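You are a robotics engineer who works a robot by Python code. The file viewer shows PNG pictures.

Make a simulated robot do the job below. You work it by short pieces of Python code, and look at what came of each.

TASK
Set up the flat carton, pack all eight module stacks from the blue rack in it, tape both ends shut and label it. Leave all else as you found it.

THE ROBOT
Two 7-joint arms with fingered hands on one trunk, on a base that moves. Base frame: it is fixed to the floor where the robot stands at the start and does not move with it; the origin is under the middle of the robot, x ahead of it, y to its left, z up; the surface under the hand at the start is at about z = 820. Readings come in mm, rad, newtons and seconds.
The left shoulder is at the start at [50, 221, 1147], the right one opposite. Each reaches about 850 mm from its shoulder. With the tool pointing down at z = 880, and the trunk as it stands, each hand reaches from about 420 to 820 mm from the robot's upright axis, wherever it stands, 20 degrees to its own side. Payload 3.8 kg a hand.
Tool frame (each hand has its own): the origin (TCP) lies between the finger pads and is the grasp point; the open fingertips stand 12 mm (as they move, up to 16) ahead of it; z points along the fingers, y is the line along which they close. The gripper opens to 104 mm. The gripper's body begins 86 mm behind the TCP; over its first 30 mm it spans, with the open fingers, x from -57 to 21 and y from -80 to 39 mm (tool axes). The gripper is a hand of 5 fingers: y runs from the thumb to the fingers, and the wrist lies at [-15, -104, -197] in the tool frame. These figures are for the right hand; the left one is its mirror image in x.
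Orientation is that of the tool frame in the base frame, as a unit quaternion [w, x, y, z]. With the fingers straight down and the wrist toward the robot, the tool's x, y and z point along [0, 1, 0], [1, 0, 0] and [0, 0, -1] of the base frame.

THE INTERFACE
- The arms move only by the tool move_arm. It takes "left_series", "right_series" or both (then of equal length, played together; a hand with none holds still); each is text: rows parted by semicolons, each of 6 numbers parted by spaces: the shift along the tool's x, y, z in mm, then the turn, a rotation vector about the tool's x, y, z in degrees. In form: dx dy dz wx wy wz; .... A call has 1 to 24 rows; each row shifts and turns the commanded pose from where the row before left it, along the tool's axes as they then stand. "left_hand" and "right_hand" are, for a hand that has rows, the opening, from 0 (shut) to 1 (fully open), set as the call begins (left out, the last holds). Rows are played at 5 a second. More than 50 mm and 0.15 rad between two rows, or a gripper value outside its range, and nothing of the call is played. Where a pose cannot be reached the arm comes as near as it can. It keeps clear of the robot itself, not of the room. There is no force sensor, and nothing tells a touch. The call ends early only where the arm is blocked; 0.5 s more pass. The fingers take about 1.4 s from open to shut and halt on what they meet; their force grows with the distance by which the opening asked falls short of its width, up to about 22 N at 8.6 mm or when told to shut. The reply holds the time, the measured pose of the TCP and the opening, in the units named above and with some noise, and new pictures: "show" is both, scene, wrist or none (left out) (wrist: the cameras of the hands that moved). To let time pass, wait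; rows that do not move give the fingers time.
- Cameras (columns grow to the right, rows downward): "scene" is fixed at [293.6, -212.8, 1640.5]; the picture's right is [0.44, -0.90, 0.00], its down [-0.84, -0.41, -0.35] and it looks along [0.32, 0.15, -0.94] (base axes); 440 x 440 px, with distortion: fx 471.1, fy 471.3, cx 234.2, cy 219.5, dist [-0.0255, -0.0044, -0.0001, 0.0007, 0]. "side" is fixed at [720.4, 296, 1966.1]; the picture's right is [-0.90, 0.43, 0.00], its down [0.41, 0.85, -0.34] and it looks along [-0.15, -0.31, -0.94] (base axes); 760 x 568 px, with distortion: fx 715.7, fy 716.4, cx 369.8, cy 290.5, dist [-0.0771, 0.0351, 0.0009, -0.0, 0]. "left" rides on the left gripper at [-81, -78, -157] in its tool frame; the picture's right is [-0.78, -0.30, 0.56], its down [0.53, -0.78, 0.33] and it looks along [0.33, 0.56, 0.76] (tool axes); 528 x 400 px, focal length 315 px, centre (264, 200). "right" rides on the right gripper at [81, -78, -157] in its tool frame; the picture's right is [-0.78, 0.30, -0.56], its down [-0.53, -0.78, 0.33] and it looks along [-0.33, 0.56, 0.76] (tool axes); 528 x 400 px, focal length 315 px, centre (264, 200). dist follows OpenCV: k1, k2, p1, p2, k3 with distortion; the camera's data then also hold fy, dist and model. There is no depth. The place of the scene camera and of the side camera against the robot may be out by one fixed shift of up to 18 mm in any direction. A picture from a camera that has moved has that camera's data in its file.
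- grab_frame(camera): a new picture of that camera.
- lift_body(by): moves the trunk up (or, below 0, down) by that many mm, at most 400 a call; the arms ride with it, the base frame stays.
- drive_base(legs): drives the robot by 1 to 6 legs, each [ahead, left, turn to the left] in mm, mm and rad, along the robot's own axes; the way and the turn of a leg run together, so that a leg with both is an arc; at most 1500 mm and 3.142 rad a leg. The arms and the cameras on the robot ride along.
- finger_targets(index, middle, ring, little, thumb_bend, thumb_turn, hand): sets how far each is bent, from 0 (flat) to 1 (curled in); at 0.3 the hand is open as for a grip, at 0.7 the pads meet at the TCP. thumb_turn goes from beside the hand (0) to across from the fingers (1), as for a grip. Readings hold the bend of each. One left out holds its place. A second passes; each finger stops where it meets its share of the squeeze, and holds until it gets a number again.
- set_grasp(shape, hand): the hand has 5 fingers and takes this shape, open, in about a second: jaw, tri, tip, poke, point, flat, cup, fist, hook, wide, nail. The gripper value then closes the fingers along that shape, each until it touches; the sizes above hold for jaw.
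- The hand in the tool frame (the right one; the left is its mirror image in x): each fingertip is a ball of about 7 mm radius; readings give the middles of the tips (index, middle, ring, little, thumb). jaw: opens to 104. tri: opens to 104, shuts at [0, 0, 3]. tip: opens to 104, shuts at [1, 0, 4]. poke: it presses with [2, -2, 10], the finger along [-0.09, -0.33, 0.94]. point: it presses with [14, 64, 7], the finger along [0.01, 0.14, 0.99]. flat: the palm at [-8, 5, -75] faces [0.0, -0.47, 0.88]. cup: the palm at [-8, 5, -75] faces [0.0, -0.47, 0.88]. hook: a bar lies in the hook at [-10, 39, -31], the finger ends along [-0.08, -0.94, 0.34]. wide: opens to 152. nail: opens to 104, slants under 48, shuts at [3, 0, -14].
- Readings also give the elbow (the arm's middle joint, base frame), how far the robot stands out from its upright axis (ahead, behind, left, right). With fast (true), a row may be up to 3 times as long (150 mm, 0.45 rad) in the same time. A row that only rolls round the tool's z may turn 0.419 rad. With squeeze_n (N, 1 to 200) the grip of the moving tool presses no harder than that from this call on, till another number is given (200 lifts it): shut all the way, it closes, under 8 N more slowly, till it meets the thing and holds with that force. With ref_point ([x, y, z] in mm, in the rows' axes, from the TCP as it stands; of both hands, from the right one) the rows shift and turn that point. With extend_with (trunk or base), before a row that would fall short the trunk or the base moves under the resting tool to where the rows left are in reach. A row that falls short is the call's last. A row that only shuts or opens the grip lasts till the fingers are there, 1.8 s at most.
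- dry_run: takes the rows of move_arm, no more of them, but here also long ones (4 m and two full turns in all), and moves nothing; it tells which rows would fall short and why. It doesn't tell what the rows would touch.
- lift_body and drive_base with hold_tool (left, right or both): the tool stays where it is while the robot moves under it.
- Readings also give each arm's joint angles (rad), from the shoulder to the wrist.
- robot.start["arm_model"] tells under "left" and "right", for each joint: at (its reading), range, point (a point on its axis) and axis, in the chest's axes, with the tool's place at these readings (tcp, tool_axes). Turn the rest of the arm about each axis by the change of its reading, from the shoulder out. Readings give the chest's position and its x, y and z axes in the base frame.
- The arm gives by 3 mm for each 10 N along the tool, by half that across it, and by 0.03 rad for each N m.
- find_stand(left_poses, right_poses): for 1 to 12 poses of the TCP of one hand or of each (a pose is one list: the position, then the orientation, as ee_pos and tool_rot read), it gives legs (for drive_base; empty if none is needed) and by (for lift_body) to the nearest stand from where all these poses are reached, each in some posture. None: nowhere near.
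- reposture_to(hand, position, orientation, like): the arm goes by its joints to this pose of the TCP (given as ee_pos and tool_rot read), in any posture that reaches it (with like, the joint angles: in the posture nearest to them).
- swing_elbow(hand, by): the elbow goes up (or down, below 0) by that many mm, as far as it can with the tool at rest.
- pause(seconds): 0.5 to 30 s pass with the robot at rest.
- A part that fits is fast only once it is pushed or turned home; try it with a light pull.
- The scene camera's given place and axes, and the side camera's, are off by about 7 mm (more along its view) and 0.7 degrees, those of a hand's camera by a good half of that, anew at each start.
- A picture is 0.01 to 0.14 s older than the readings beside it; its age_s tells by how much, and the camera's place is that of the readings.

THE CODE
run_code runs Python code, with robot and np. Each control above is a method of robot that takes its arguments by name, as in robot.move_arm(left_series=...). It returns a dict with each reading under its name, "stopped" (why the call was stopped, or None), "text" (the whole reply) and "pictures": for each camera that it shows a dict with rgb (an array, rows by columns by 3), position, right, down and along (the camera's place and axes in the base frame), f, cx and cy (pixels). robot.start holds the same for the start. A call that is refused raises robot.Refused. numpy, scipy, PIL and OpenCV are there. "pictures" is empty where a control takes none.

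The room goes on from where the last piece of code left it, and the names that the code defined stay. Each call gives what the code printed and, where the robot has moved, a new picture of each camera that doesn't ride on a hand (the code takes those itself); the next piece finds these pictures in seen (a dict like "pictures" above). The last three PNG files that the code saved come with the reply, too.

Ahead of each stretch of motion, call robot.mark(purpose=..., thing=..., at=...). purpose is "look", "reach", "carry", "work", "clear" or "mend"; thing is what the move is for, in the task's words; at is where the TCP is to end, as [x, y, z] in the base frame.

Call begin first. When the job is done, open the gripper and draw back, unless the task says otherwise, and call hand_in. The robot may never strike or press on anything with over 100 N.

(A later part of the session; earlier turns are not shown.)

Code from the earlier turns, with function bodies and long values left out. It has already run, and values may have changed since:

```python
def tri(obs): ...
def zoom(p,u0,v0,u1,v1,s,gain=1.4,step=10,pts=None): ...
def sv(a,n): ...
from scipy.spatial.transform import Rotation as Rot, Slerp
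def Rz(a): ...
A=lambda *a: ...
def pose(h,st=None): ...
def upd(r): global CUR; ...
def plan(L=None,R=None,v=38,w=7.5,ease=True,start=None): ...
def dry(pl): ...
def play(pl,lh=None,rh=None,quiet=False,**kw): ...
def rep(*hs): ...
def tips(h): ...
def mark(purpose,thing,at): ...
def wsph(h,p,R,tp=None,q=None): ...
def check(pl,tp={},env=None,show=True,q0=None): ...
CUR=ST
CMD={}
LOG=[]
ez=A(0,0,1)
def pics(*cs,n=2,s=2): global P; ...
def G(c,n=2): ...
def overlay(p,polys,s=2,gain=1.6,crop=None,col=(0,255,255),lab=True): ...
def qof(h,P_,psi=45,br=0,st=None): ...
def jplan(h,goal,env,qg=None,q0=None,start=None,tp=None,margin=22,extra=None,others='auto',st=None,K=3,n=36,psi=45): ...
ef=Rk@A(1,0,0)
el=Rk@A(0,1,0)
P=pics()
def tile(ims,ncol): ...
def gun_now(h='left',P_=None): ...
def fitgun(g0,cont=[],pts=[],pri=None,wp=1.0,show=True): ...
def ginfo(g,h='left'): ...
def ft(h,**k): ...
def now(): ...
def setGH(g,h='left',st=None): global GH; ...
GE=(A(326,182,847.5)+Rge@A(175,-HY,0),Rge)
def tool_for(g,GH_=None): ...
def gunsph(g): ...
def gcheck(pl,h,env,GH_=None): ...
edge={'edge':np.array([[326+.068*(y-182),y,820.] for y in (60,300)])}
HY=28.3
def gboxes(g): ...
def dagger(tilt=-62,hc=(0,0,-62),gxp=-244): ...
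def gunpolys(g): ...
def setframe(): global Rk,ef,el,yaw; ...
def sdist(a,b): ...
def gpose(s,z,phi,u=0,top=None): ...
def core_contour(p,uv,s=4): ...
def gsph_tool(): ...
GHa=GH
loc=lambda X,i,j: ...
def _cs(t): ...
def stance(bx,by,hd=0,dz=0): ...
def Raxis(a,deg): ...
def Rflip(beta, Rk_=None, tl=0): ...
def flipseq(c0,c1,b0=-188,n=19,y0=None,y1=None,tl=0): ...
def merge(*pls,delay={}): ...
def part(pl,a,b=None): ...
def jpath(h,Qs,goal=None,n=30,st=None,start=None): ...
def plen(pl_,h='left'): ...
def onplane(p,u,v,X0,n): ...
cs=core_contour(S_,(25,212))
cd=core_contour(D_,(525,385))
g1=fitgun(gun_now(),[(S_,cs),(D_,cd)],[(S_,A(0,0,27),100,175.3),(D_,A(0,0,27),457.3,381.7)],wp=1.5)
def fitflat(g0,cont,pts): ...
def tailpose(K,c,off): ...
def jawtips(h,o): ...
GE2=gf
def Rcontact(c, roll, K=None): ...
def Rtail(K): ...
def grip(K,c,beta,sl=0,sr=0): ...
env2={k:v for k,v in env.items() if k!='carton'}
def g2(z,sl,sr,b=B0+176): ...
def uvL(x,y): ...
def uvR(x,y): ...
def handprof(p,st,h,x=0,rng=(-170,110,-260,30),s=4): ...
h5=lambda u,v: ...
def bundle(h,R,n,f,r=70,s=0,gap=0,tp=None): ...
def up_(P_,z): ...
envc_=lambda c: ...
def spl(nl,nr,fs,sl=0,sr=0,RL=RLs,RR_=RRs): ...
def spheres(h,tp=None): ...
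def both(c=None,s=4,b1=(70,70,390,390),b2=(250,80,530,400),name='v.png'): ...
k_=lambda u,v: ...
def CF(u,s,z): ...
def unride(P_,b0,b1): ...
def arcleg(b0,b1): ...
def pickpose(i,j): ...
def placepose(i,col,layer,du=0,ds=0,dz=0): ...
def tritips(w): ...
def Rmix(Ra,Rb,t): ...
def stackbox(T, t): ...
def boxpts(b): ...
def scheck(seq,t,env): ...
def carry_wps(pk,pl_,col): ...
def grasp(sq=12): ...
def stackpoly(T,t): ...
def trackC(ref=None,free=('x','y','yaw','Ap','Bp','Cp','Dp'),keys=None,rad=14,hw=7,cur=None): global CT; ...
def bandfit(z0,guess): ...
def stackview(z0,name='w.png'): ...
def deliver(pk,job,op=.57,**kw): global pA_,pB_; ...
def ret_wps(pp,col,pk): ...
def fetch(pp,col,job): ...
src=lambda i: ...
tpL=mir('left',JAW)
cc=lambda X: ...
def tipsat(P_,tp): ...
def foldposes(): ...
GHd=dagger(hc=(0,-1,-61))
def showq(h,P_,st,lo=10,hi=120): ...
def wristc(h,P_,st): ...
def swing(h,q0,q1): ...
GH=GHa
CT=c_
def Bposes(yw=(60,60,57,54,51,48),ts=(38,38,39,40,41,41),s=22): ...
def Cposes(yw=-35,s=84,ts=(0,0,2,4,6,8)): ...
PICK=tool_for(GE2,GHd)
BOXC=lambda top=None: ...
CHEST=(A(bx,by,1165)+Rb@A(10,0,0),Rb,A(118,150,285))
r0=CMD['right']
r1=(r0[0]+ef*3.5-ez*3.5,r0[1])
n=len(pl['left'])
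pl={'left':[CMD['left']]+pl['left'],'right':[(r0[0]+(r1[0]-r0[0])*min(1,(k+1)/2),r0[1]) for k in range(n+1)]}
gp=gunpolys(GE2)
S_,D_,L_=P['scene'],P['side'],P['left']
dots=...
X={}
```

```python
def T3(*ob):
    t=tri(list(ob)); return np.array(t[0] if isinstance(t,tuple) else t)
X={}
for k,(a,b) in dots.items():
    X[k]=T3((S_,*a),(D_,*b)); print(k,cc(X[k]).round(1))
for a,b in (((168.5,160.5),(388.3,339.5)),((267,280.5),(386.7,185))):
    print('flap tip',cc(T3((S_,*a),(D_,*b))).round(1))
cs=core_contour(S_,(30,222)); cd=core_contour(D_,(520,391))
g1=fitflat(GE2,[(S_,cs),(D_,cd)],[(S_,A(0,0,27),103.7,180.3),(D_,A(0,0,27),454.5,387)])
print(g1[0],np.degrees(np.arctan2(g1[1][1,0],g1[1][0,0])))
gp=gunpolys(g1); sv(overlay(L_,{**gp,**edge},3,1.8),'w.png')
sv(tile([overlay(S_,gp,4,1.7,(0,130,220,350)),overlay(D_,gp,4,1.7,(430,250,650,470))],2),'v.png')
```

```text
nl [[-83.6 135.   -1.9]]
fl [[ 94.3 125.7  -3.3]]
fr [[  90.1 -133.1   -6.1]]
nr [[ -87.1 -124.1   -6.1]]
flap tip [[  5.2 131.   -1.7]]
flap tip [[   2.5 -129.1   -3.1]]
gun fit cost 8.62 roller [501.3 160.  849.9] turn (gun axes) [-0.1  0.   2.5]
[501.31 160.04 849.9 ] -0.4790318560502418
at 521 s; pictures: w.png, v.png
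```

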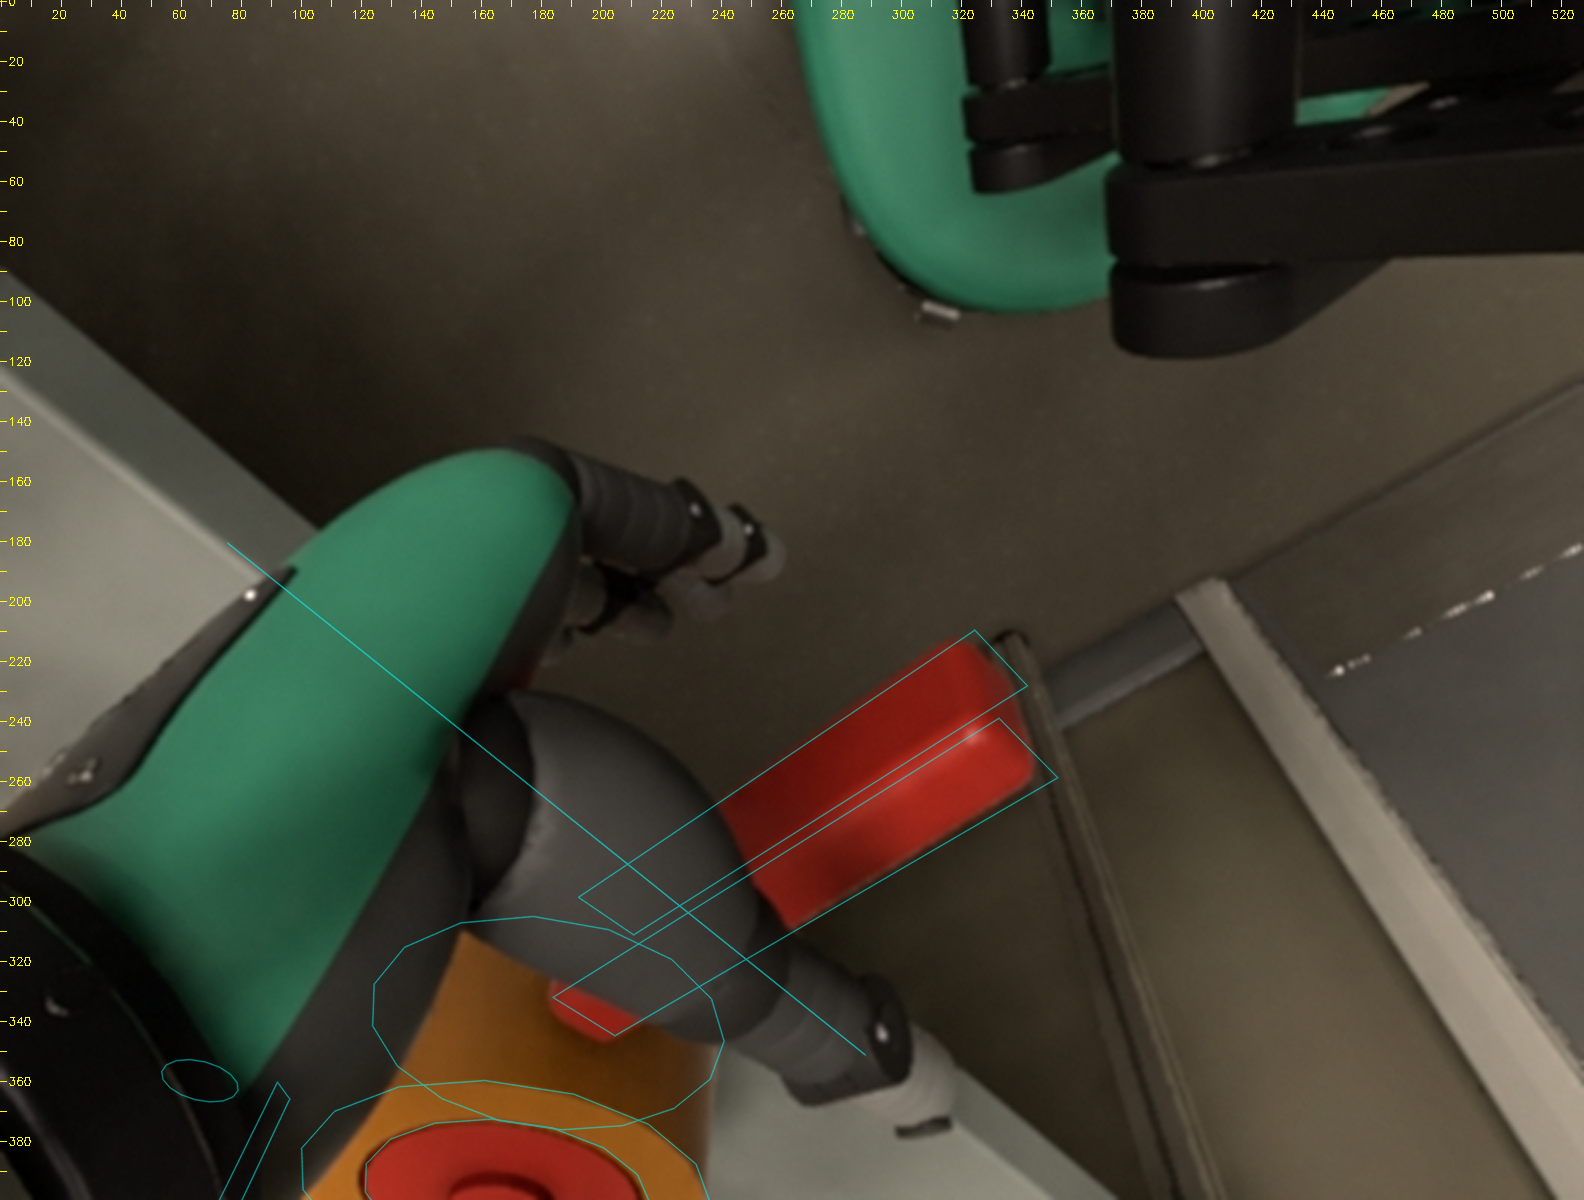

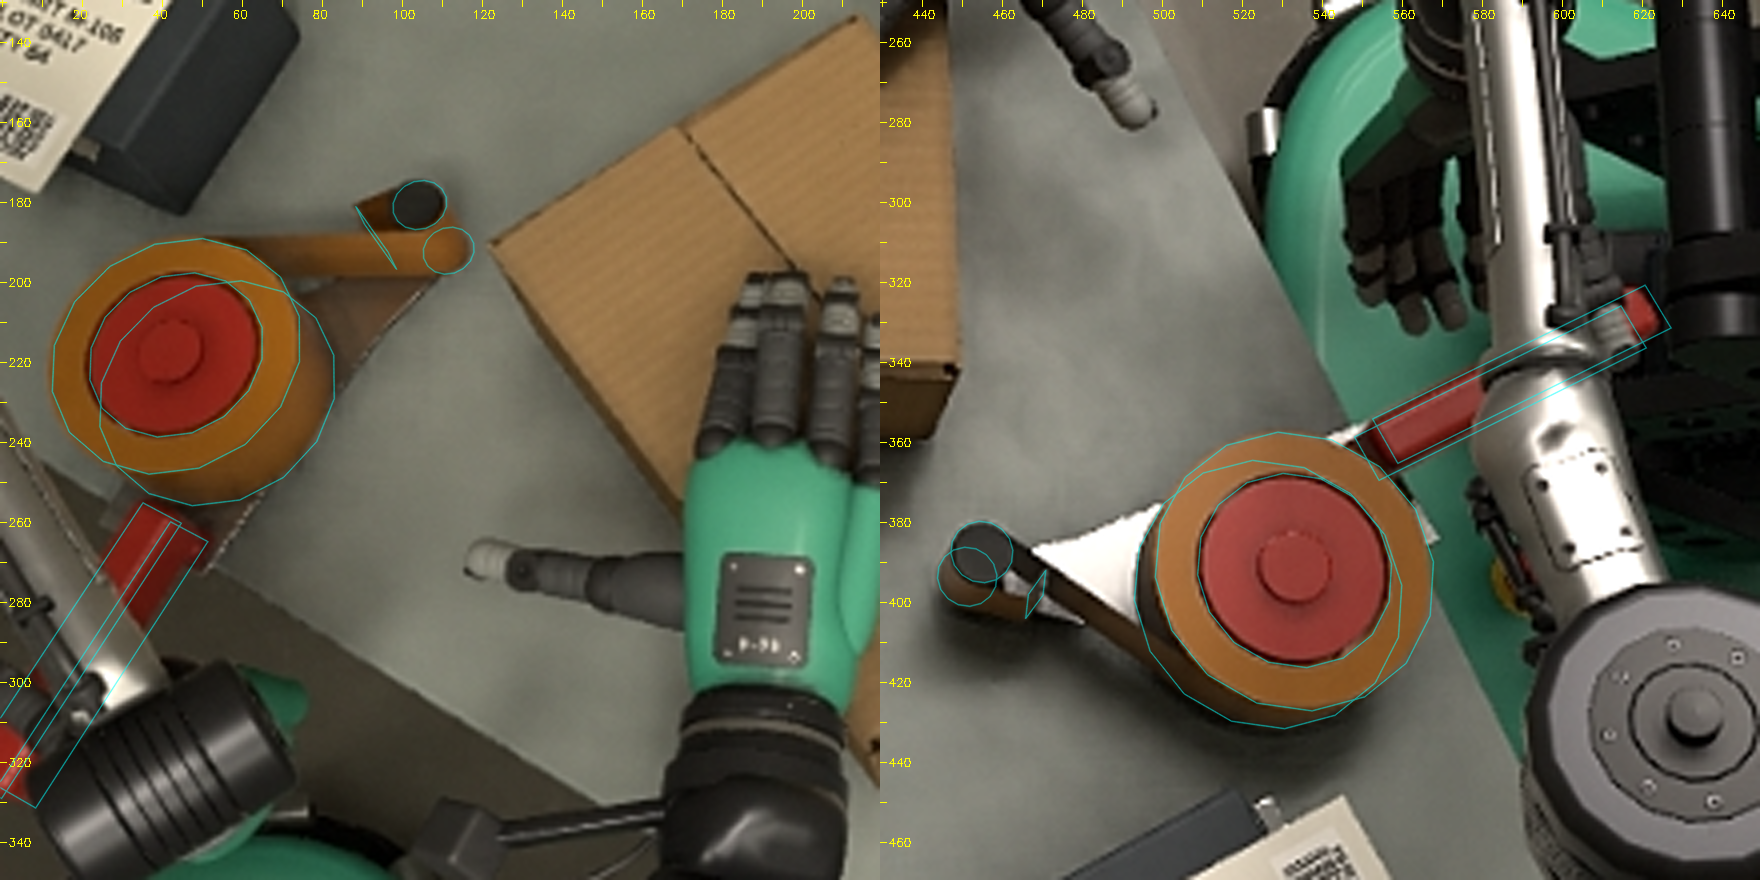

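```python
print(GE[0],np.degrees(np.arctan2(GE[1][1,0],GE[1][0,0])))
CT={**CT,'t':CT['t']+ef*3.6+el*.9,'R':Rz(-.9)@CT['R']}; setframe()
GE2=(A(g1[0][0],g1[0][1],847.5),Rz(-.5)); env2.update(gboxes(GE2))
for r_ in LOG:
    if 'left_bend' in r_ and 215<r_['time_s']<300: print(r_['time_s'],r_['left_bend'],np.round(r_['left_fingertips']).astype(int).tolist())
print(GHd[0],GHa[0],np.degrees(Rot.from_matrix(dagger(hc=(0,-1,-61))[1].T@GHa[1]).as_rotvec()))
```

```text
[498.59 141.36 847.5 ] -4.0
yaw -26.1 [509.95 -58.75 872.  ] {'Am': 90, 'Dm': 90, 'Bm': 90, 'Cm': 90, 'Bp': 90, 'Cp': 90, 'Ap': 92, 'Dp': 93} 88.2
216.2 [0.59, 0.67, 0.63, 0.63, 0.33, 0.97] [[-10, 17, 6], [10, 16, -1], [28, 17, -1], [44, 13, -10], [1, -61, 0]]
220.7 [0.77, 0.86, 0.83, 0.7, 0.0, 0.98] [[-5, -9, -6], [8, -15, -29], [24, -19, -26], [42, 6, -10], [4, -79, -8]]
225.3 [0.81, 0.94, 0.9, 0.68, 0.0, 1.0] [[-4, -15, -15], [9, -17, -47], [23, -22, -44], [43, 10, -10], [6, -77, -8]]
225.9 [0.81, 0.94, 0.91, 0.67, 0.0, 1.0] [[-4, -15, -15], [9, -17, -47], [24, -23, -44], [42, 11, -11], [7, -77, -8]]
228.8 [0.81, 0.94, 0.91, 0.67, 0.0, 1.0] [[-4, -15, -15], [9, -17, -47], [24, -23, -44], [42, 11, -11], [7, -77, -8]]
230.1 [0.81, 0.94, 0.91, 0.67, 0.0, 1.0] [[-4, -15, -15], [9, -17, -47], [24, -23, -44], [42, 11, -11], [7, -77, -8]]
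234.0 [0.9, 0.98, 0.96, 0.65, 0.0, 1.0] [[-4, -17, -38], [9, -12, -54], [23, -17, -56], [42, 14, -10], [28, -74, -14]]
236.7 [0.9, 0.98, 0.96, 0.65, 0.0, 1.0] [[-4, -17, -38], [9, -12, -54], [23, -17, -56], [42, 14, -10], [28, -74, -14]]
237.8 [0.9, 0.98, 0.96, 0.65, 0.0, 1.0] [[-4, -17, -38], [9, -12, -54], [23, -17, -56], [42, 14, -10], [28, -74, -14]]
239.1 [0.9, 0.98, 0.96, 0.65, 0.0, 1.0] [[-4, -17, -38], [9, -12, -54], [23, -17, -56], [42, 14, -10], [28, -74, -14]]
239.6 [0.9, 0.98, 0.96, 0.65, 0.0, 1.0] [[-4, -17, -38], [9, -12, -54], [23, -17, -56], [42, 14, -10], [28, -74, -14]]
240.6 [0.9, 0.98, 0.96, 0.65, 0.0, 1.0] [[-4, -17, -38], [9, -12, -54], [23, -17, -56], [42, 14, -10], [28, -74, -14]]
241.2 [0.9, 0.98, 0.96, 0.65, 0.0, 1.0] [[-4, -17, -38], [9, -12, -54], [23, -17, -56], [42, 14, -10], [28, -74, -14]]
244.6 [0.94, 0.98, 0.96, 0.64, 0.03, 1.0] [[-5, -14, -48], [9, -12, -54], [23, -18, -55], [42, 14, -10], [35, -72, -14]]
248.3 [0.98, 0.98, 0.97, 0.65, 0.0, 1.0] [[-6, -8, -55], [10, -12, -54], [23, -17, -57], [43, 14, -10], [42, -70, -18]]
253.0 [0.98, 0.98, 0.97, 0.65, 0.0, 1.0] [[-6, -8, -55], [11, -12, -54], [23, -16, -58], [41, 12, -10], [42, -68, -16]]
254.5 [0.99, 0.98, 0.97, 0.64, 0.01, 1.0] [[-5, -7, -56], [11, -11, -56], [23, -17, -57], [42, 15, -10], [32, -76, -16]]
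255.4 [0.99, 0.98, 0.96, 0.63, 0.04, 1.0] [[-7, -7, -56], [10, -11, -54], [23, -17, -57], [42, 16, -10], [40, -68, -14]]
256.6 [0.99, 0.98, 0.96, 0.63, 0.08, 1.0] [[-5, -7, -56], [10, -11, -54], [23, -17, -57], [42, 16, -10], [36, -68, -12]]
260.2 [0.99, 0.99, 0.97, 0.62, 0.0, 1.0] [[-5, -7, -56], [11, -12, -54], [24, -16, -58], [41, 20, -12], [36, -75, -18]]
263.3 [0.99, 0.98, 0.96, 0.61, 0.0, 1.0] [[-4, -7, -56], [10, -11, -54], [23, -17, -56], [40, 22, -12], [37, -71, -15]]
264.7 [0.99, 0.98, 0.95, 0.61, 0.0, 1.0] [[-5, -7, -56], [10, -11, -53], [23, -17, -55], [40, 22, -12], [32, -73, -14]]
266.2 [0.99, 0.97, 0.95, 0.61, 0.0, 1.0] [[-5, -6, -56], [10, -11, -53], [22, -17, -54], [40, 22, -12], [40, -70, -16]]
269.9 [0.99, 0.99, 0.97, 0.61, 0.0, 1.0] [[-5, -7, -57], [10, -11, -56], [24, -16, -58], [40, 22, -12], [37, -68, -14]]
273.2 [0.99, 0.99, 0.97, 0.6, 0.01, 1.0] [[-6, -6, -56], [11, -10, -56], [24, -16, -58], [39, 23, -14], [30, -75, -14]]
274.5 [0.99, 0.99, 0.97, 0.59, 0.0, 1.0] [[-4, -6, -56], [11, -10, -56], [24, -16, -58], [37, 27, -17], [39, -70, -16]]
277.4 [0.99, 0.99, 0.98, 0.58, 0.01, 1.0] [[-6, -7, -56], [11, -10, -56], [23, -16, -59], [38, 29, -19], [36, -72, -14]]
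281.9 [0.99, 0.99, 0.98, 0.57, 0.0, 1.0] [[-4, -7, -56], [11, -10, -56], [23, -16, -59], [38, 31, -21], [34, -74, -14]]
285.4 [0.99, 0.99, 0.98, 0.55, 0.0, 1.0] [[-7, -8, -56], [11, -10, -56], [24, -15, -60], [39, 33, -23], [31, -75, -15]]
288.6 [1.0, 0.99, 0.98, 0.54, 0.08, 1.0] [[-6, -8, -57], [11, -10, -56], [23, -15, -60], [39, 34, -25], [29, -70, -10]]
290.3 [0.99, 0.99, 0.98, 0.54, 0.11, 1.0] [[-5, -7, -56], [10, -10, -56], [23, -16, -59], [39, 34, -25], [27, -69, -9]]
292.3 [0.98, 0.99, 0.98, 0.53, 0.0, 1.0] [[-6, -7, -55], [11, -10, -56], [24, -16, -59], [39, 35, -26], [34, -72, -12]]
296.3 [0.99, 0.99, 0.98, 0.53, 0.02, 1.0] [[-5, -8, -56], [10, -11, -56], [23, -15, -60], [40, 37, -32], [34, -69, -13]]
299.5 [0.99, 0.99, 0.98, 0.53, 0.0, 1.0] [[-6, -7, -56], [11, -10, -56], [24, -14, -59], [41, 36, -32], [31, -76, -16]]
[244.    10.52 -86.93] [ 244.14    9.57 -100.25] [ 1.6  -0.27 -2.72]
at 521 s; pictures: none, as the robot has not moved
```

```python
GHd=dagger(hc=(0,0,-61.5)); PICK=tool_for(GE2,GHd); print(PICK[0])
pl=plan([PICK],v=16); envb={**env2,'carton':BOXC(),'chest':CHEST}; _=check(pl,dict(left=tpL),envb); d=dry(pl); print(d); assert 'every' in d
mark('reach','tape gun',PICK[0]); play(pl)
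r=ft('left',index=1.0,middle=1.0,ring=1.0,little=1.0)
pics(); gp=gunpolys(GE2)
sv(tile([overlay(P['left'],{**gp,**edge},2,1.8),overlay(P['side'],gp,4,1.8,(430,260,680,460))],2),'v.png')
```

```text
[258.04 244.76 816.63]
left 6 rows, ik err 0.3 q [ 1.45  0.91 -1.82  2.3   1.3  -1.76  0.39] {'table': (9, 'finger', 5), 'ghandle': (1, 'palm', 5), 'groll': (25, 'palm', 5), 'gplate': (14, 'finger', 5)}
hand-hand 44 at row 0
every row is in reach
left t=523.2 pos [257.  243.8 817.3] err [-1.04 -0.96  0.67] rot err [-0.15 -0.14 -0.38] w 103.8 bend [0.3, 0.3, 0.3, 0.3, 0.29, 0.97] q [ 1.52  0.89 -1.89  2.31  1.33 -1.72  0.4 ]
None []
left t=524.5 pos [257.5 243.8 816.8] err [-0.54 -0.96  0.17] rot err [ 0.26 -0.04 -0.33] w 58.2 bend [0.61, 0.68, 0.65, 0.62, 0.33, 0.97] q [ 1.52  0.89 -1.89  2.3   1.33 -1.72  0.4 ]
[[-8.0, 12.0, 6.0], [11.0, 15.0, -2.0], [28.0, 15.0, 0.0], [45.0, 17.0, -9.0], [0.0, -60.0, 2.0]]
at 524 s; pictures: scene, side
```

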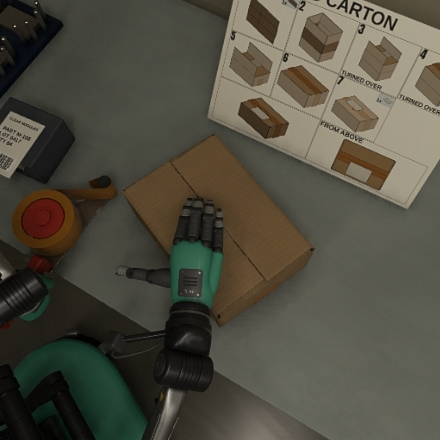

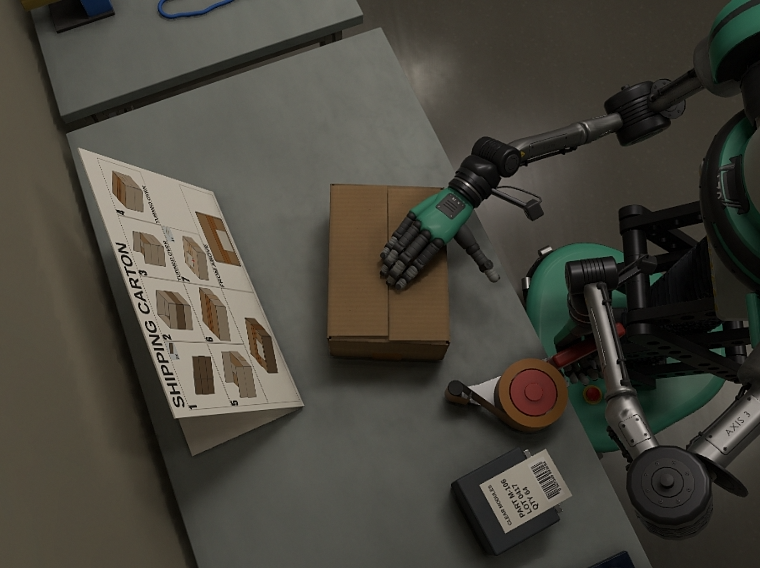

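```python
r=now(); print(CUR['time_s'],CUR['left_bend'],np.round(CUR['left_fingertips']).tolist())
pics(); sv(tile([overlay(P['left'],{**gp,**edge},2,1.8),overlay(P['side'],gp,4,1.8,(430,260,680,460))],2),'v.png')
```

```text
525.0 [0.71, 0.77, 0.75, 0.73, 0.3, 0.97] [[-5.0, 3.0, 3.0], [11.0, -1.0, -13.0], [26.0, -3.0, -11.0], [38.0, 1.0, -15.0], [0.0, -60.0, 2.0]]
at 525 s; pictures: scene, side
```

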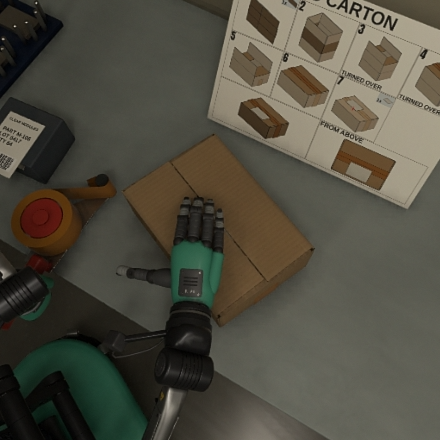

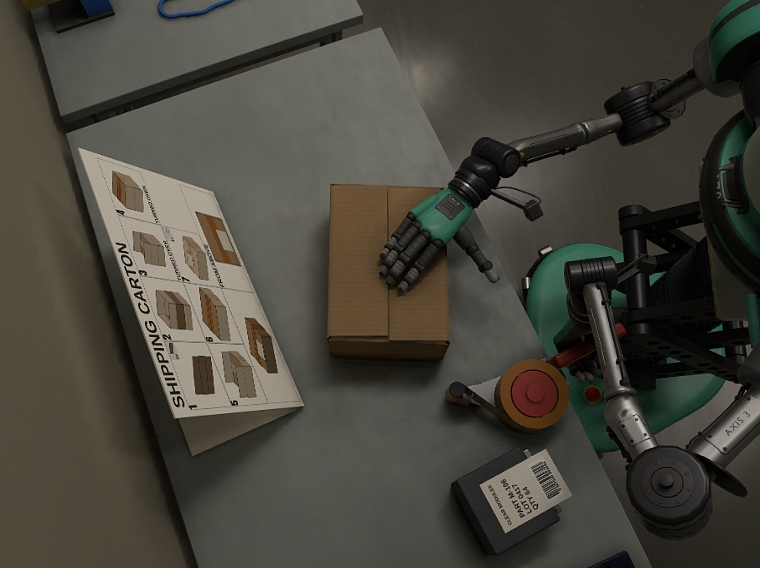

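View /workdir/runs/start0/v.png

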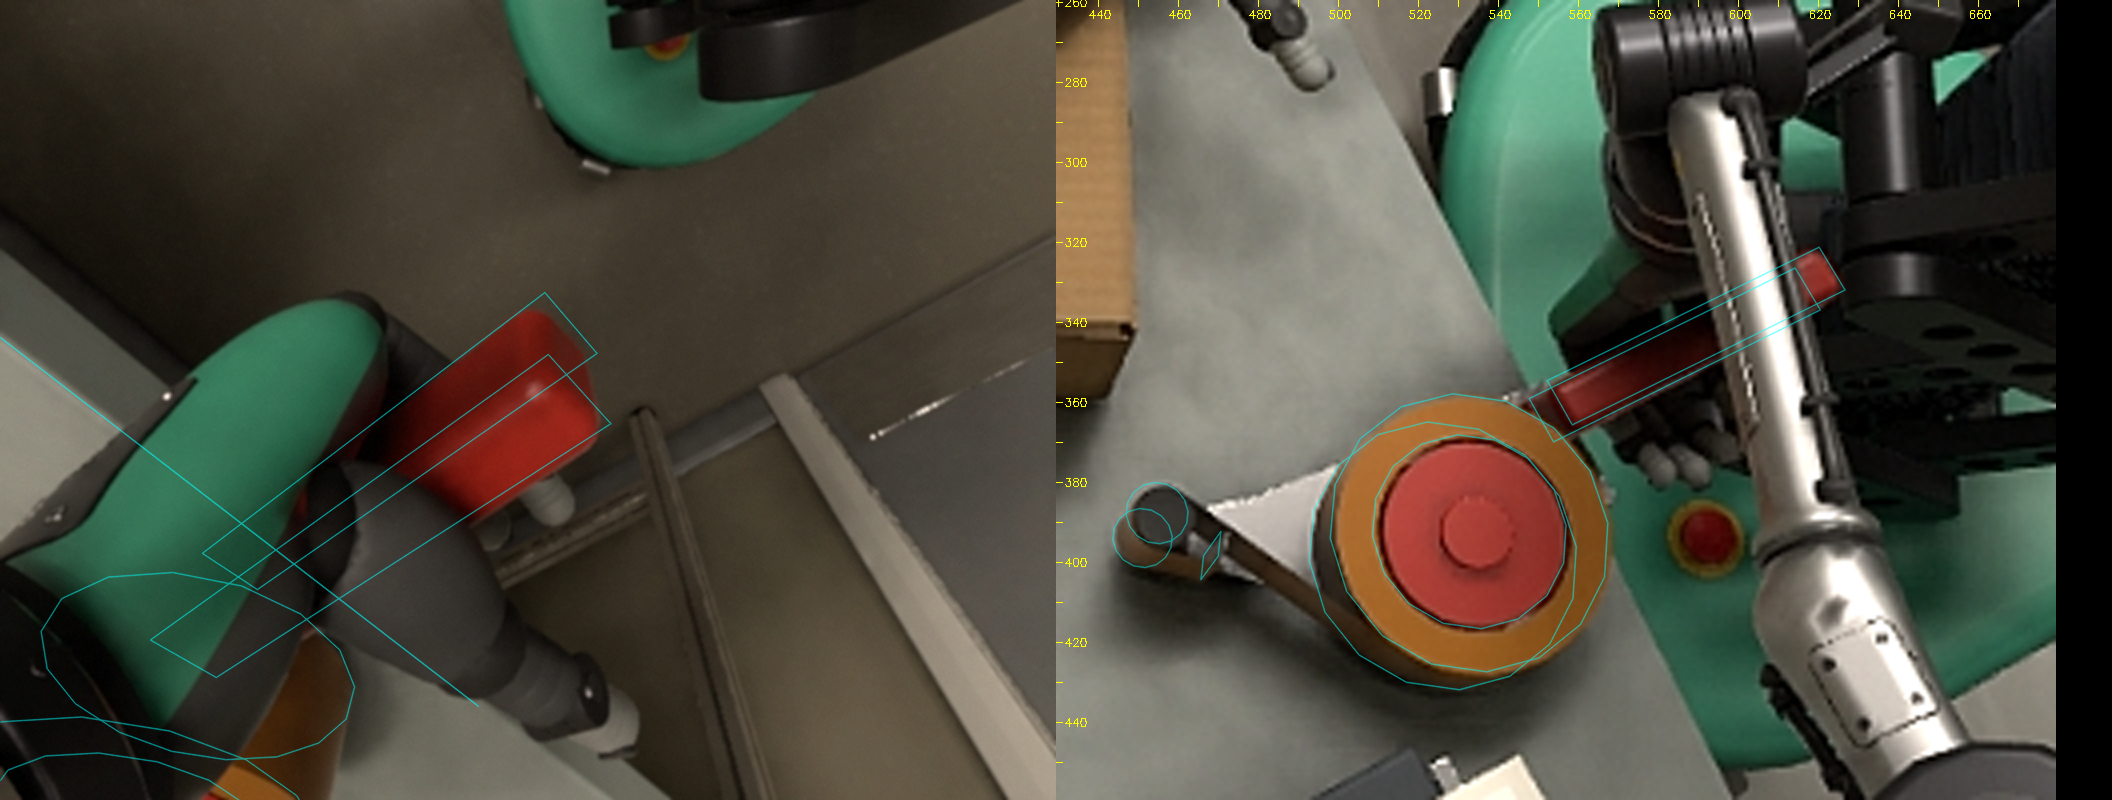

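```python
r=upd(robot.pause(seconds=1.5)); rep('left'); print(np.round(CUR['left_fingertips']).tolist()); print(cc(tips('right')).round(1).tolist())
pics(); sv(tile([overlay(P['left'],{**gp,**edge},2,1.8),overlay(P['side'],gp,4,1.8,(430,260,680,460))],2),'v.png')
```

```text
left t=526.5 pos [257.3 244.6 816.8] err [-0.74 -0.16  0.17] rot err [ 0.11  0.31 -0.25] w 43.9 bend [0.73, 0.82, 0.8, 0.76, 0.3, 0.97] q [ 1.52  0.89 -1.89  2.3   1.33 -1.72  0.39]
[[-6.0, -2.0, -1.0], [9.0, -10.0, -20.0], [25.0, -13.0, -18.0], [37.0, -7.0, -19.0], [-1.0, -61.0, 1.0]]
[[-18.2, 47.2, 4.2], [-1.0, 36.1, 5.4], [7.2, 24.5, 7.0], [7.9, 1.0, 16.3], [-167.2, 26.1, -10.8]]
at 526 s; pictures: scene, side
```

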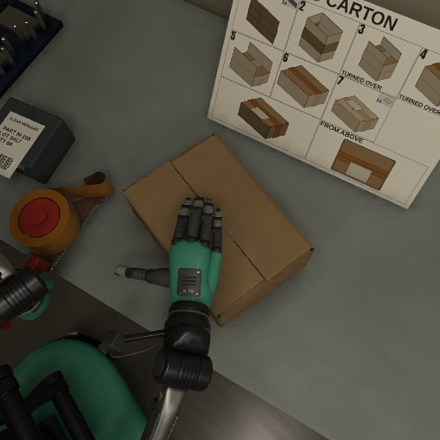

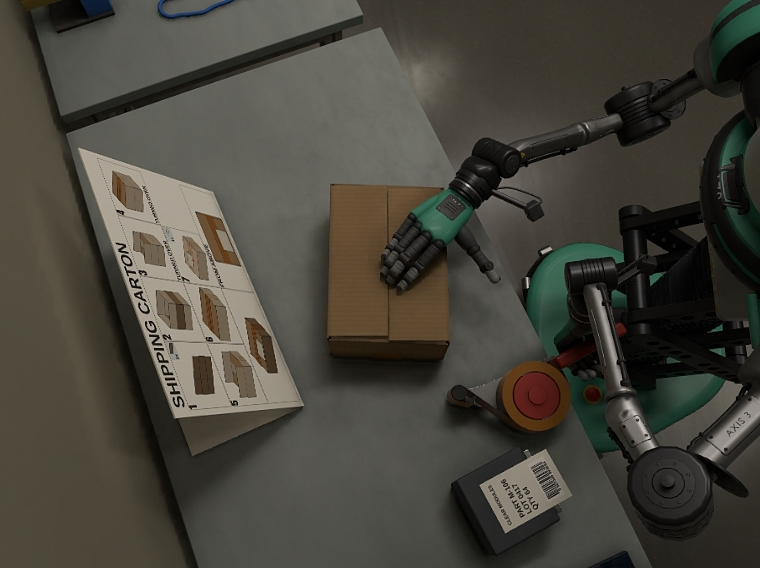

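View /workdir/runs/start0/v.png

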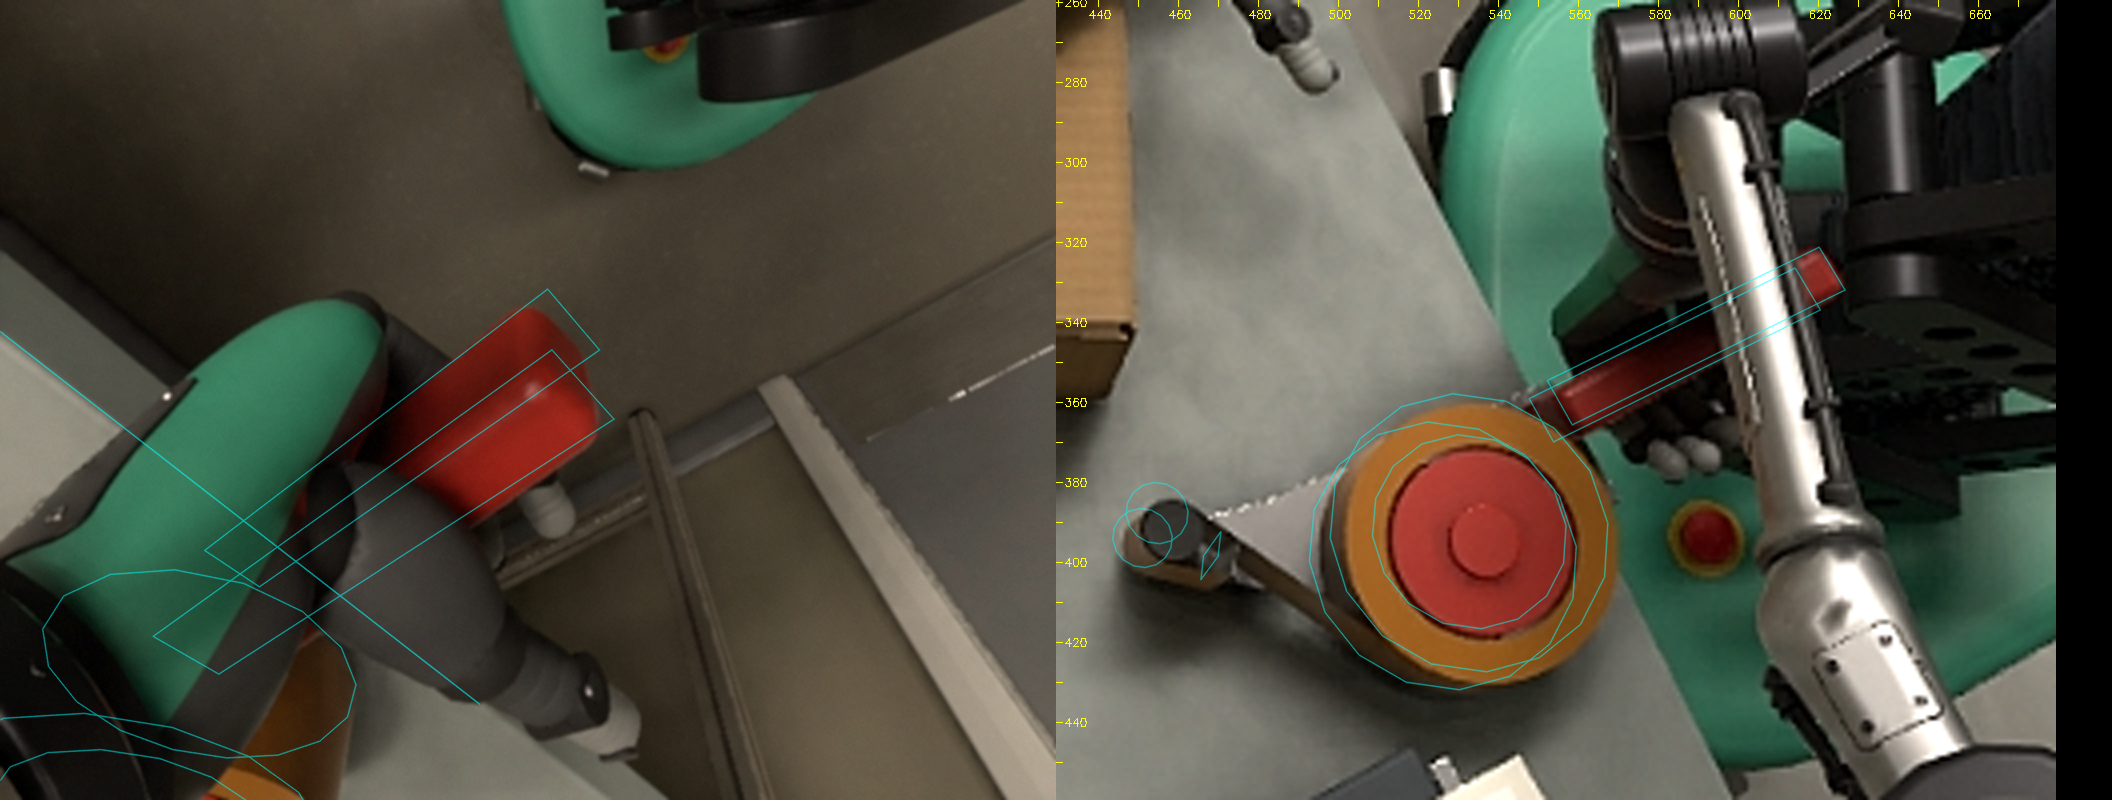

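```python
r=ft('left',index=1.0,middle=1.0,ring=1.0,little=1.0)
r=upd(robot.pause(seconds=2.5)); rep('left'); print(np.round(CUR['left_fingertips']).tolist()); print(cc(tips('right')).round(1).tolist())
pics(); sv(tile([overlay(P['left'],{**gp,**edge},2,1.8),overlay(P['side'],gp,4,1.8,(430,260,680,460))],2),'v.png')
```

```text
None []
left t=527.8 pos [257.5 244.4 815.8] err [-0.54 -0.36 -0.83] rot err [-0.15  0.18  0.21] w 35.9 bend [0.78, 0.93, 0.89, 0.77, 0.33, 0.97] q [ 1.52  0.89 -1.89  2.3   1.33 -1.71  0.4 ]
[[-4.0, -11.0, -8.0], [9.0, -18.0, -43.0], [23.0, -24.0, -40.0], [37.0, -5.0, -20.0], [-0.0, -61.0, 2.0]]
left t=530.3 pos [257.6 244.2 815.9] err [-0.44 -0.56 -0.73] rot err [0.01 0.14 0.05] w 35.8 bend [0.78, 0.93, 0.89, 0.77, 0.34, 0.97] q [ 1.52  0.89 -1.89  2.3   1.33 -1.71  0.4 ]
[[-4.0, -11.0, -8.0], [9.0, -18.0, -43.0], [23.0, -24.0, -40.0], [37.0, -5.0, -20.0], [0.0, -59.0, 2.0]]
[[-15.5, 43.7, 5.0], [-2.8, 35.8, 4.1], [6.9, 23.3, 6.3], [8.0, -0.4, 17.4], [-167.0, 25.0, -10.3]]
at 530 s; pictures: scene, side
```

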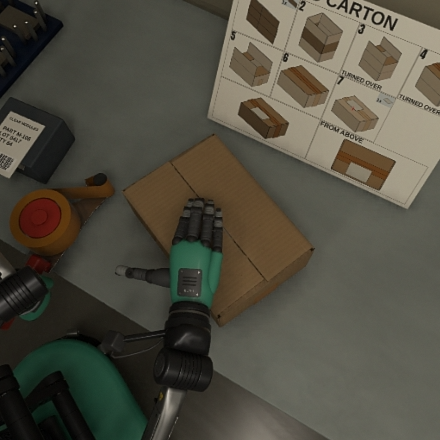

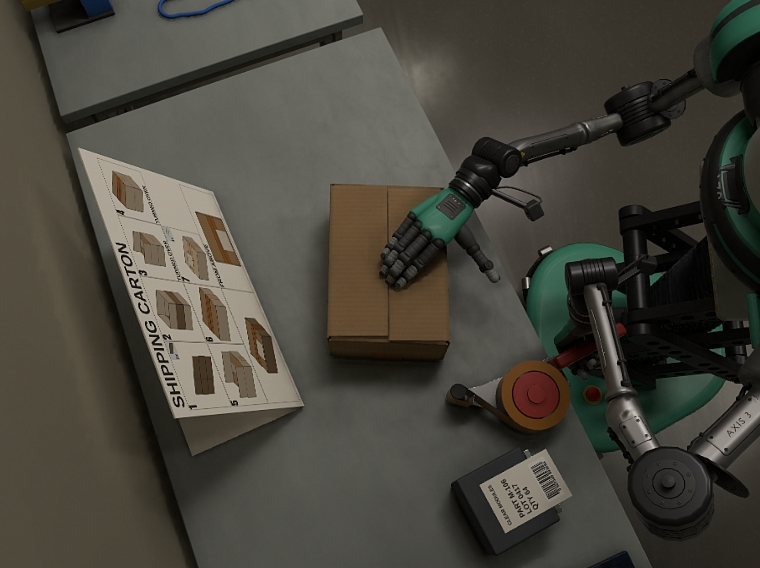

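View /workdir/runs/start0/v.png

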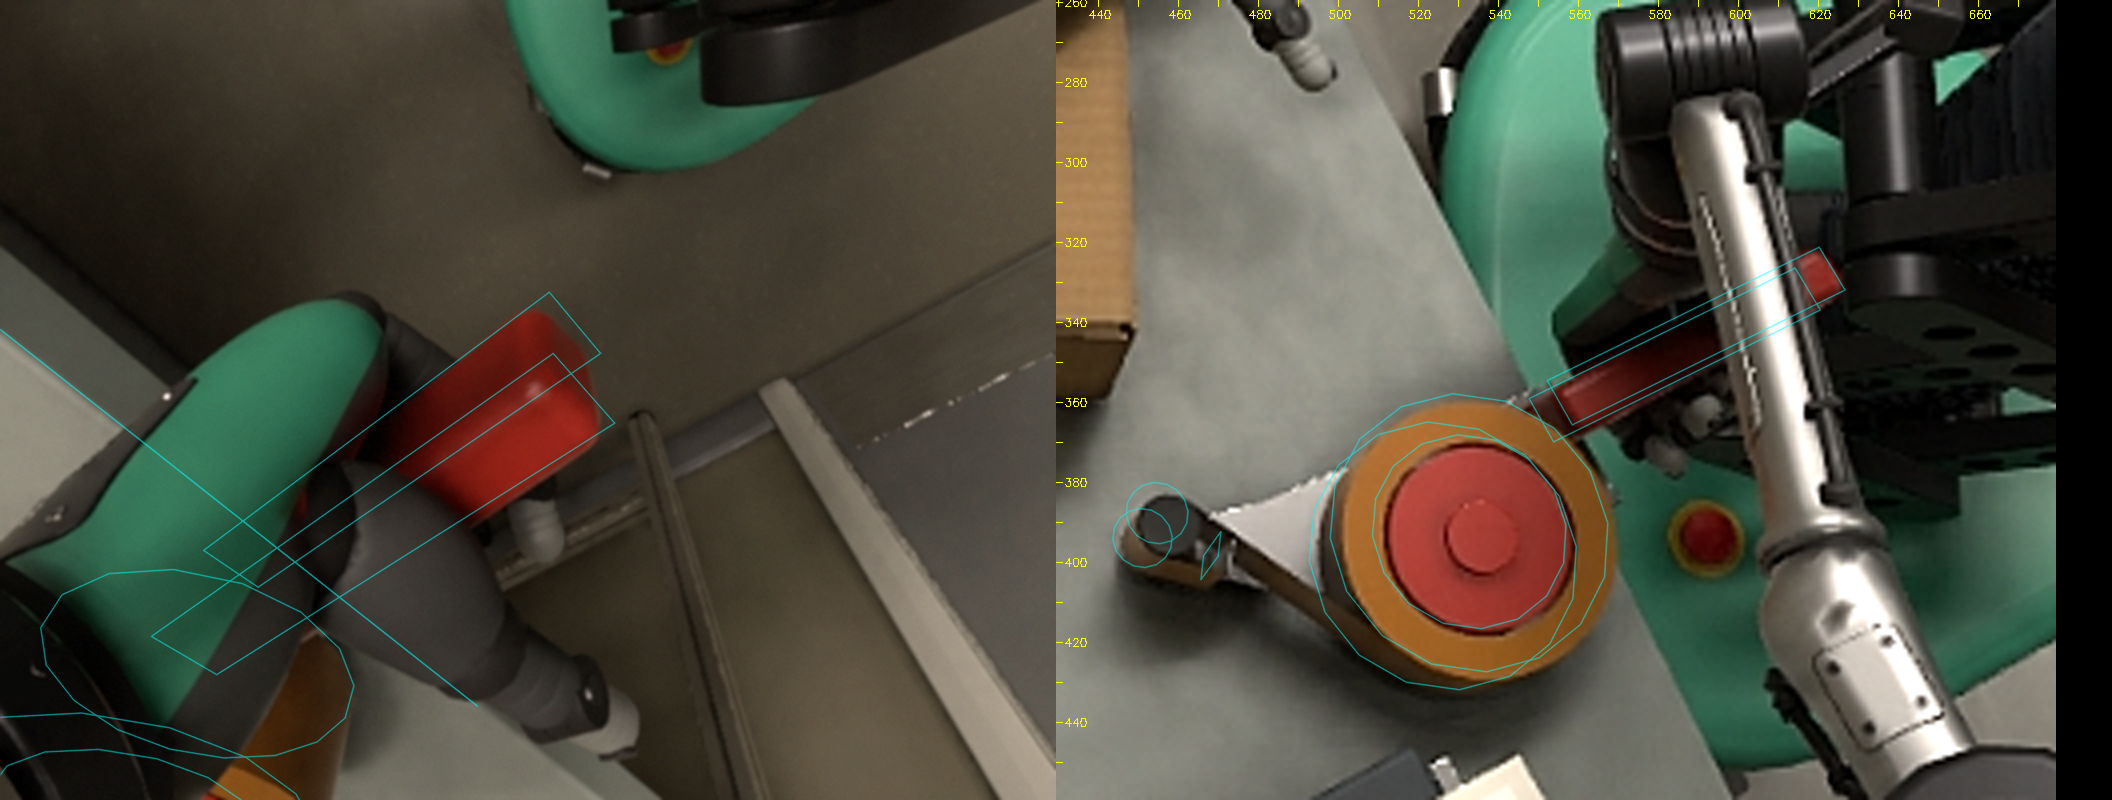

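```python
pics(n=4); S_,D_=P['scene'],P['side']
sv(tile([zoom(S_,0,160,130,290,7,1.9),zoom(D_,435,310,635,440,7,1.9)],2),'v.png')
```

```text
at 530 s; pictures: none, as the robot has not moved
```

View /workdir/runs/start0/v.png

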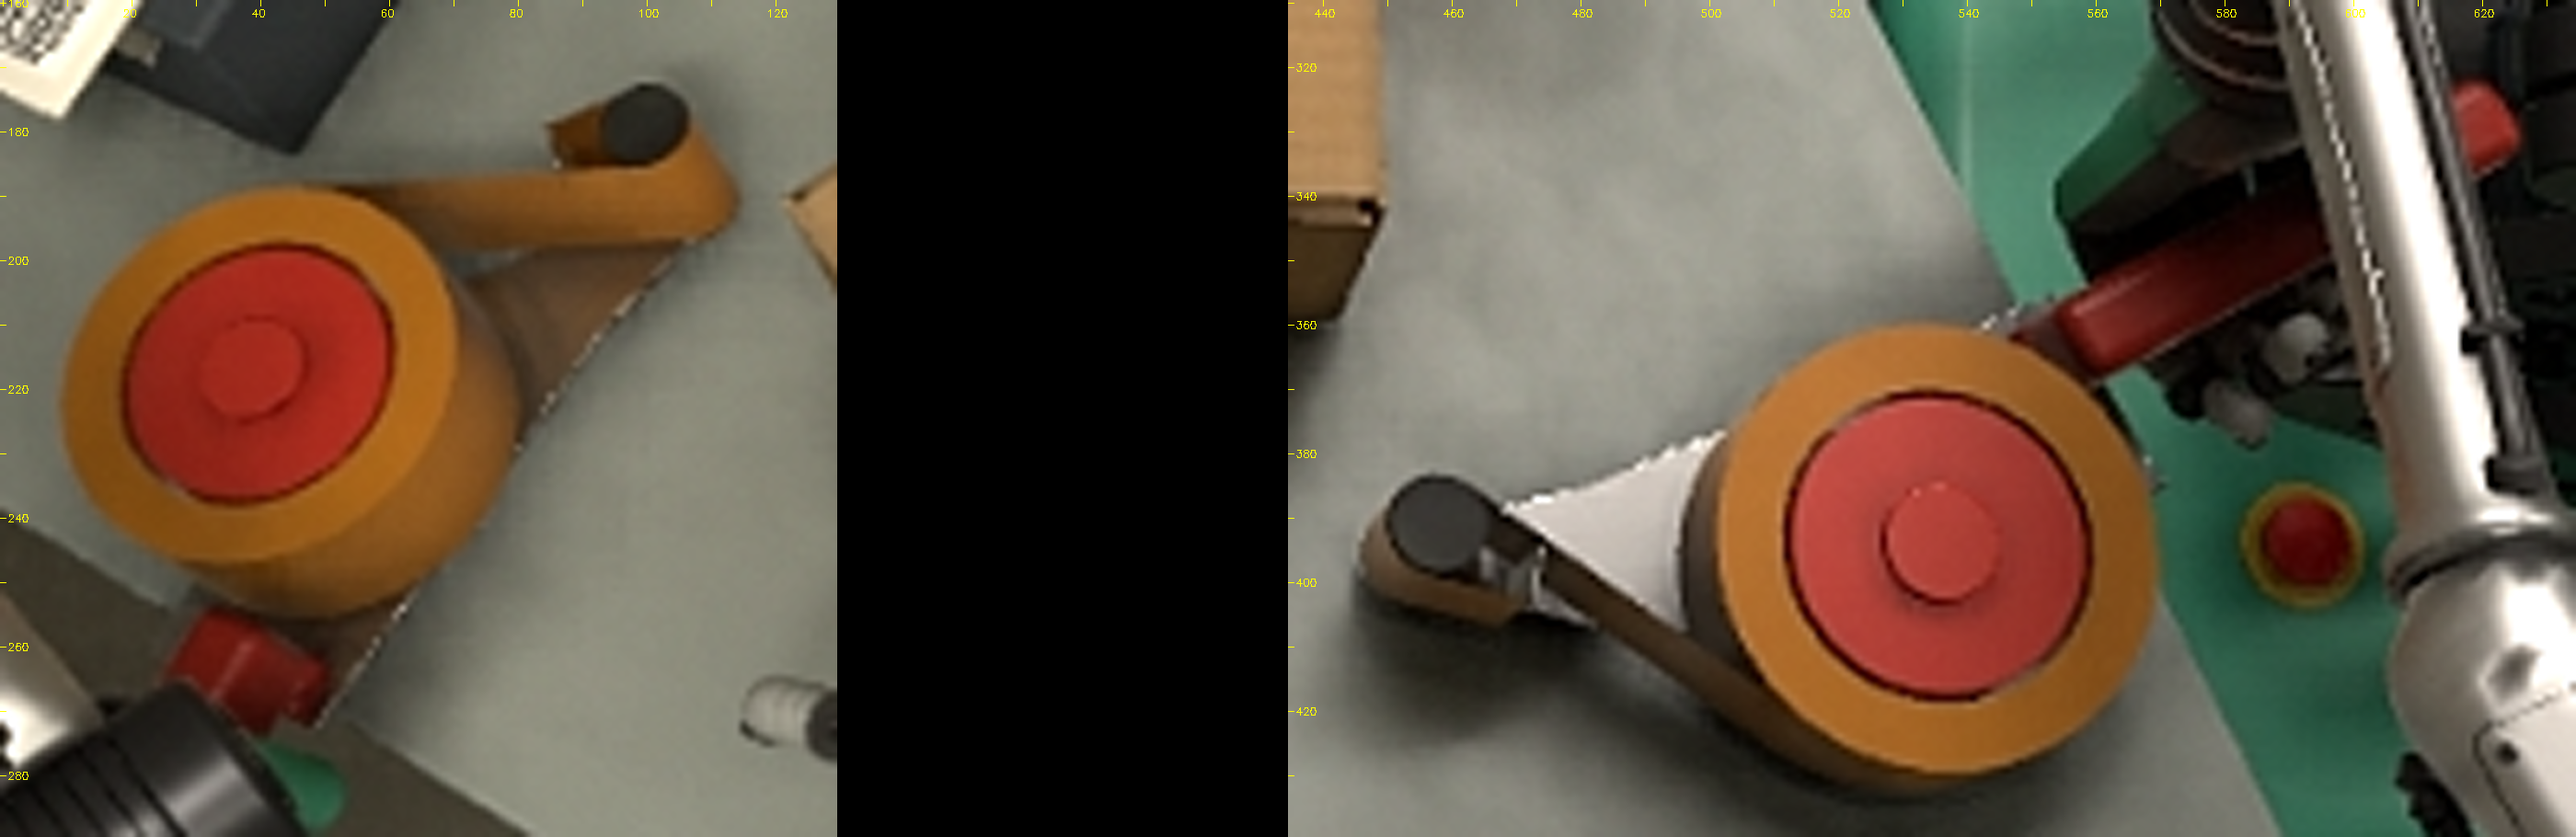

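```python
g1=fitgun(GE2,[(S_,core_contour(S_,(26,222))),(D_,core_contour(D_,(520,393)))],[(S_,A(0,0,27),99.7,178.7),(D_,A(0,0,27),457.8,391),(D_,A(-295,HY,11),622,327.5),(S_,A(-168,HY,13),34,258)],wp=1.5)
setGH(g1); ginfo(g1); print(GH[0],GHa[0],np.degrees(Rot.from_matrix(GHa[1].T@GH[1]).as_rotvec()))
GHb=GH; BUTT0=G('left',2)['rgb']
tpW=np.array(CUR['left_fingertips'],float)
envg={k:v for k,v in envb.items() if k[0]!='g'}
UP=(CMD['left'][0]+A(0,0,55),CMD['left'][1]); qU=check(plan([UP]),env=envg)['left'][-1]
STG=tool_for(gpose(-165,55,97,0)); qg,mg=qof('left',STG,70,0); print(qg,mg)
Wr,Nr=wsph('right',*pose('right'),None,np.array(CUR['right_joint angles']))
wp=jplan('left',STG,envg,qg=qg,start=UP,q0=qU,tp=tpW,margin=32,extra=gsph_tool(),others=Wr)
pl=plan([UP]+wp,v=[20]+[40]*len(wp),w=7.5); qs=check(pl,env=envg); gcheck(pl,'left',envg); print(dry(pl))
print([cc(gun_now('left',w)[0]).round().tolist() for w in wp]); print([w[0].round().tolist() for w in wp]); print(np.array(qs['left'])[::4].round(2))
print('gun-right',[round(sdist(Wr,gunsph(gun_now('left',x)))[0]) for x in pl['left']])
```

```text
gun fit cost 12.76 roller [500.4 164.5 856.4] turn (gun axes) [-5.6 -0.1  0.6]
handle front [ 75. -10. -61.] butt [-54.  -9. -62.] gx [ 1.   -0.01  0.01] gy [-0.01 -0.38  0.92] gz [-0.   -0.92 -0.38]
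tips in gun frame [[-247.0, 80.0, -19.0], [-234.0, 51.0, 1.0], [-220.0, 56.0, 5.0], [-206.0, 67.0, -20.0], [-242.0, 108.0, 22.0]]
[243.31   0.28 -87.97] [ 244.14    9.57 -100.25] [-7.23 -0.06  3.29]
left 2 rows, ik err 0.0 q [ 1.71  0.92 -1.88  2.39  1.51 -1.76  0.41] {'table': (21, 'finger', 0)}
hand-hand 88 at row 0
[ 1.4   0.02 -0.98  1.43  0.12 -0.89  2.3 ] 0.4248211307461898
jplan left len 698 mm 158 deg clear short by 1 min 17 qg [ 1.4   0.02 -0.98  1.43  0.12 -0.89  2.3 ]
left 25 rows, ik err 0.0 q [ 1.42  0.03 -1.    1.43  0.13 -0.89  2.31] {'table': (14, 'finger', 0)}
hand-hand 49 at row 9
gun clearance {'table': (13, 0), 'disp': (16, 0)}
every row is in reach
[[[-73.0, 208.0, 64.0]], [[-63.0, 208.0, 109.0]], [[-57.0, 183.0, 131.0]], [[-43.0, 129.0, 140.0]], [[-22.0, 50.0, 141.0]], [[-4.0, -49.0, 121.0]], [[-0.0, -165.0, 55.0]]]
[[284.0, 158.0, 930.0], [304.0, 74.0, 986.0], [327.0, -16.0, 1045.0], [353.0, -109.0, 1109.0], [377.0, -197.0, 1174.0], [396.0, -272.0, 1220.0], [417.0, -322.0, 1212.0]]
[[ 1.56  0.9  -1.89  2.33  1.37 -1.72  0.4 ]
 [ 1.75  0.97 -1.73  2.36  1.61 -1.7   0.47]
 [ 1.72  0.9  -1.41  2.17  1.68 -1.57  0.68]
 [ 1.69  0.76 -1.21  2.    1.55 -1.38  0.99]
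 [ 1.71  0.54 -1.15  1.8   1.25 -1.14  1.35]
 [ 1.68  0.29 -1.15  1.59  0.73 -0.94  1.87]
 [ 1.42  0.03 -1.    1.43  0.13 -0.89  2.31]]
gun-right [130, 125, 123, 126, 115, 98, 87, 72, 67, 74, 90, 93, 87, 71, 56, 49, 48, 57, 65, 60, 49, 40, 44, 59, 68]
at 530 s; pictures: scene, side
```

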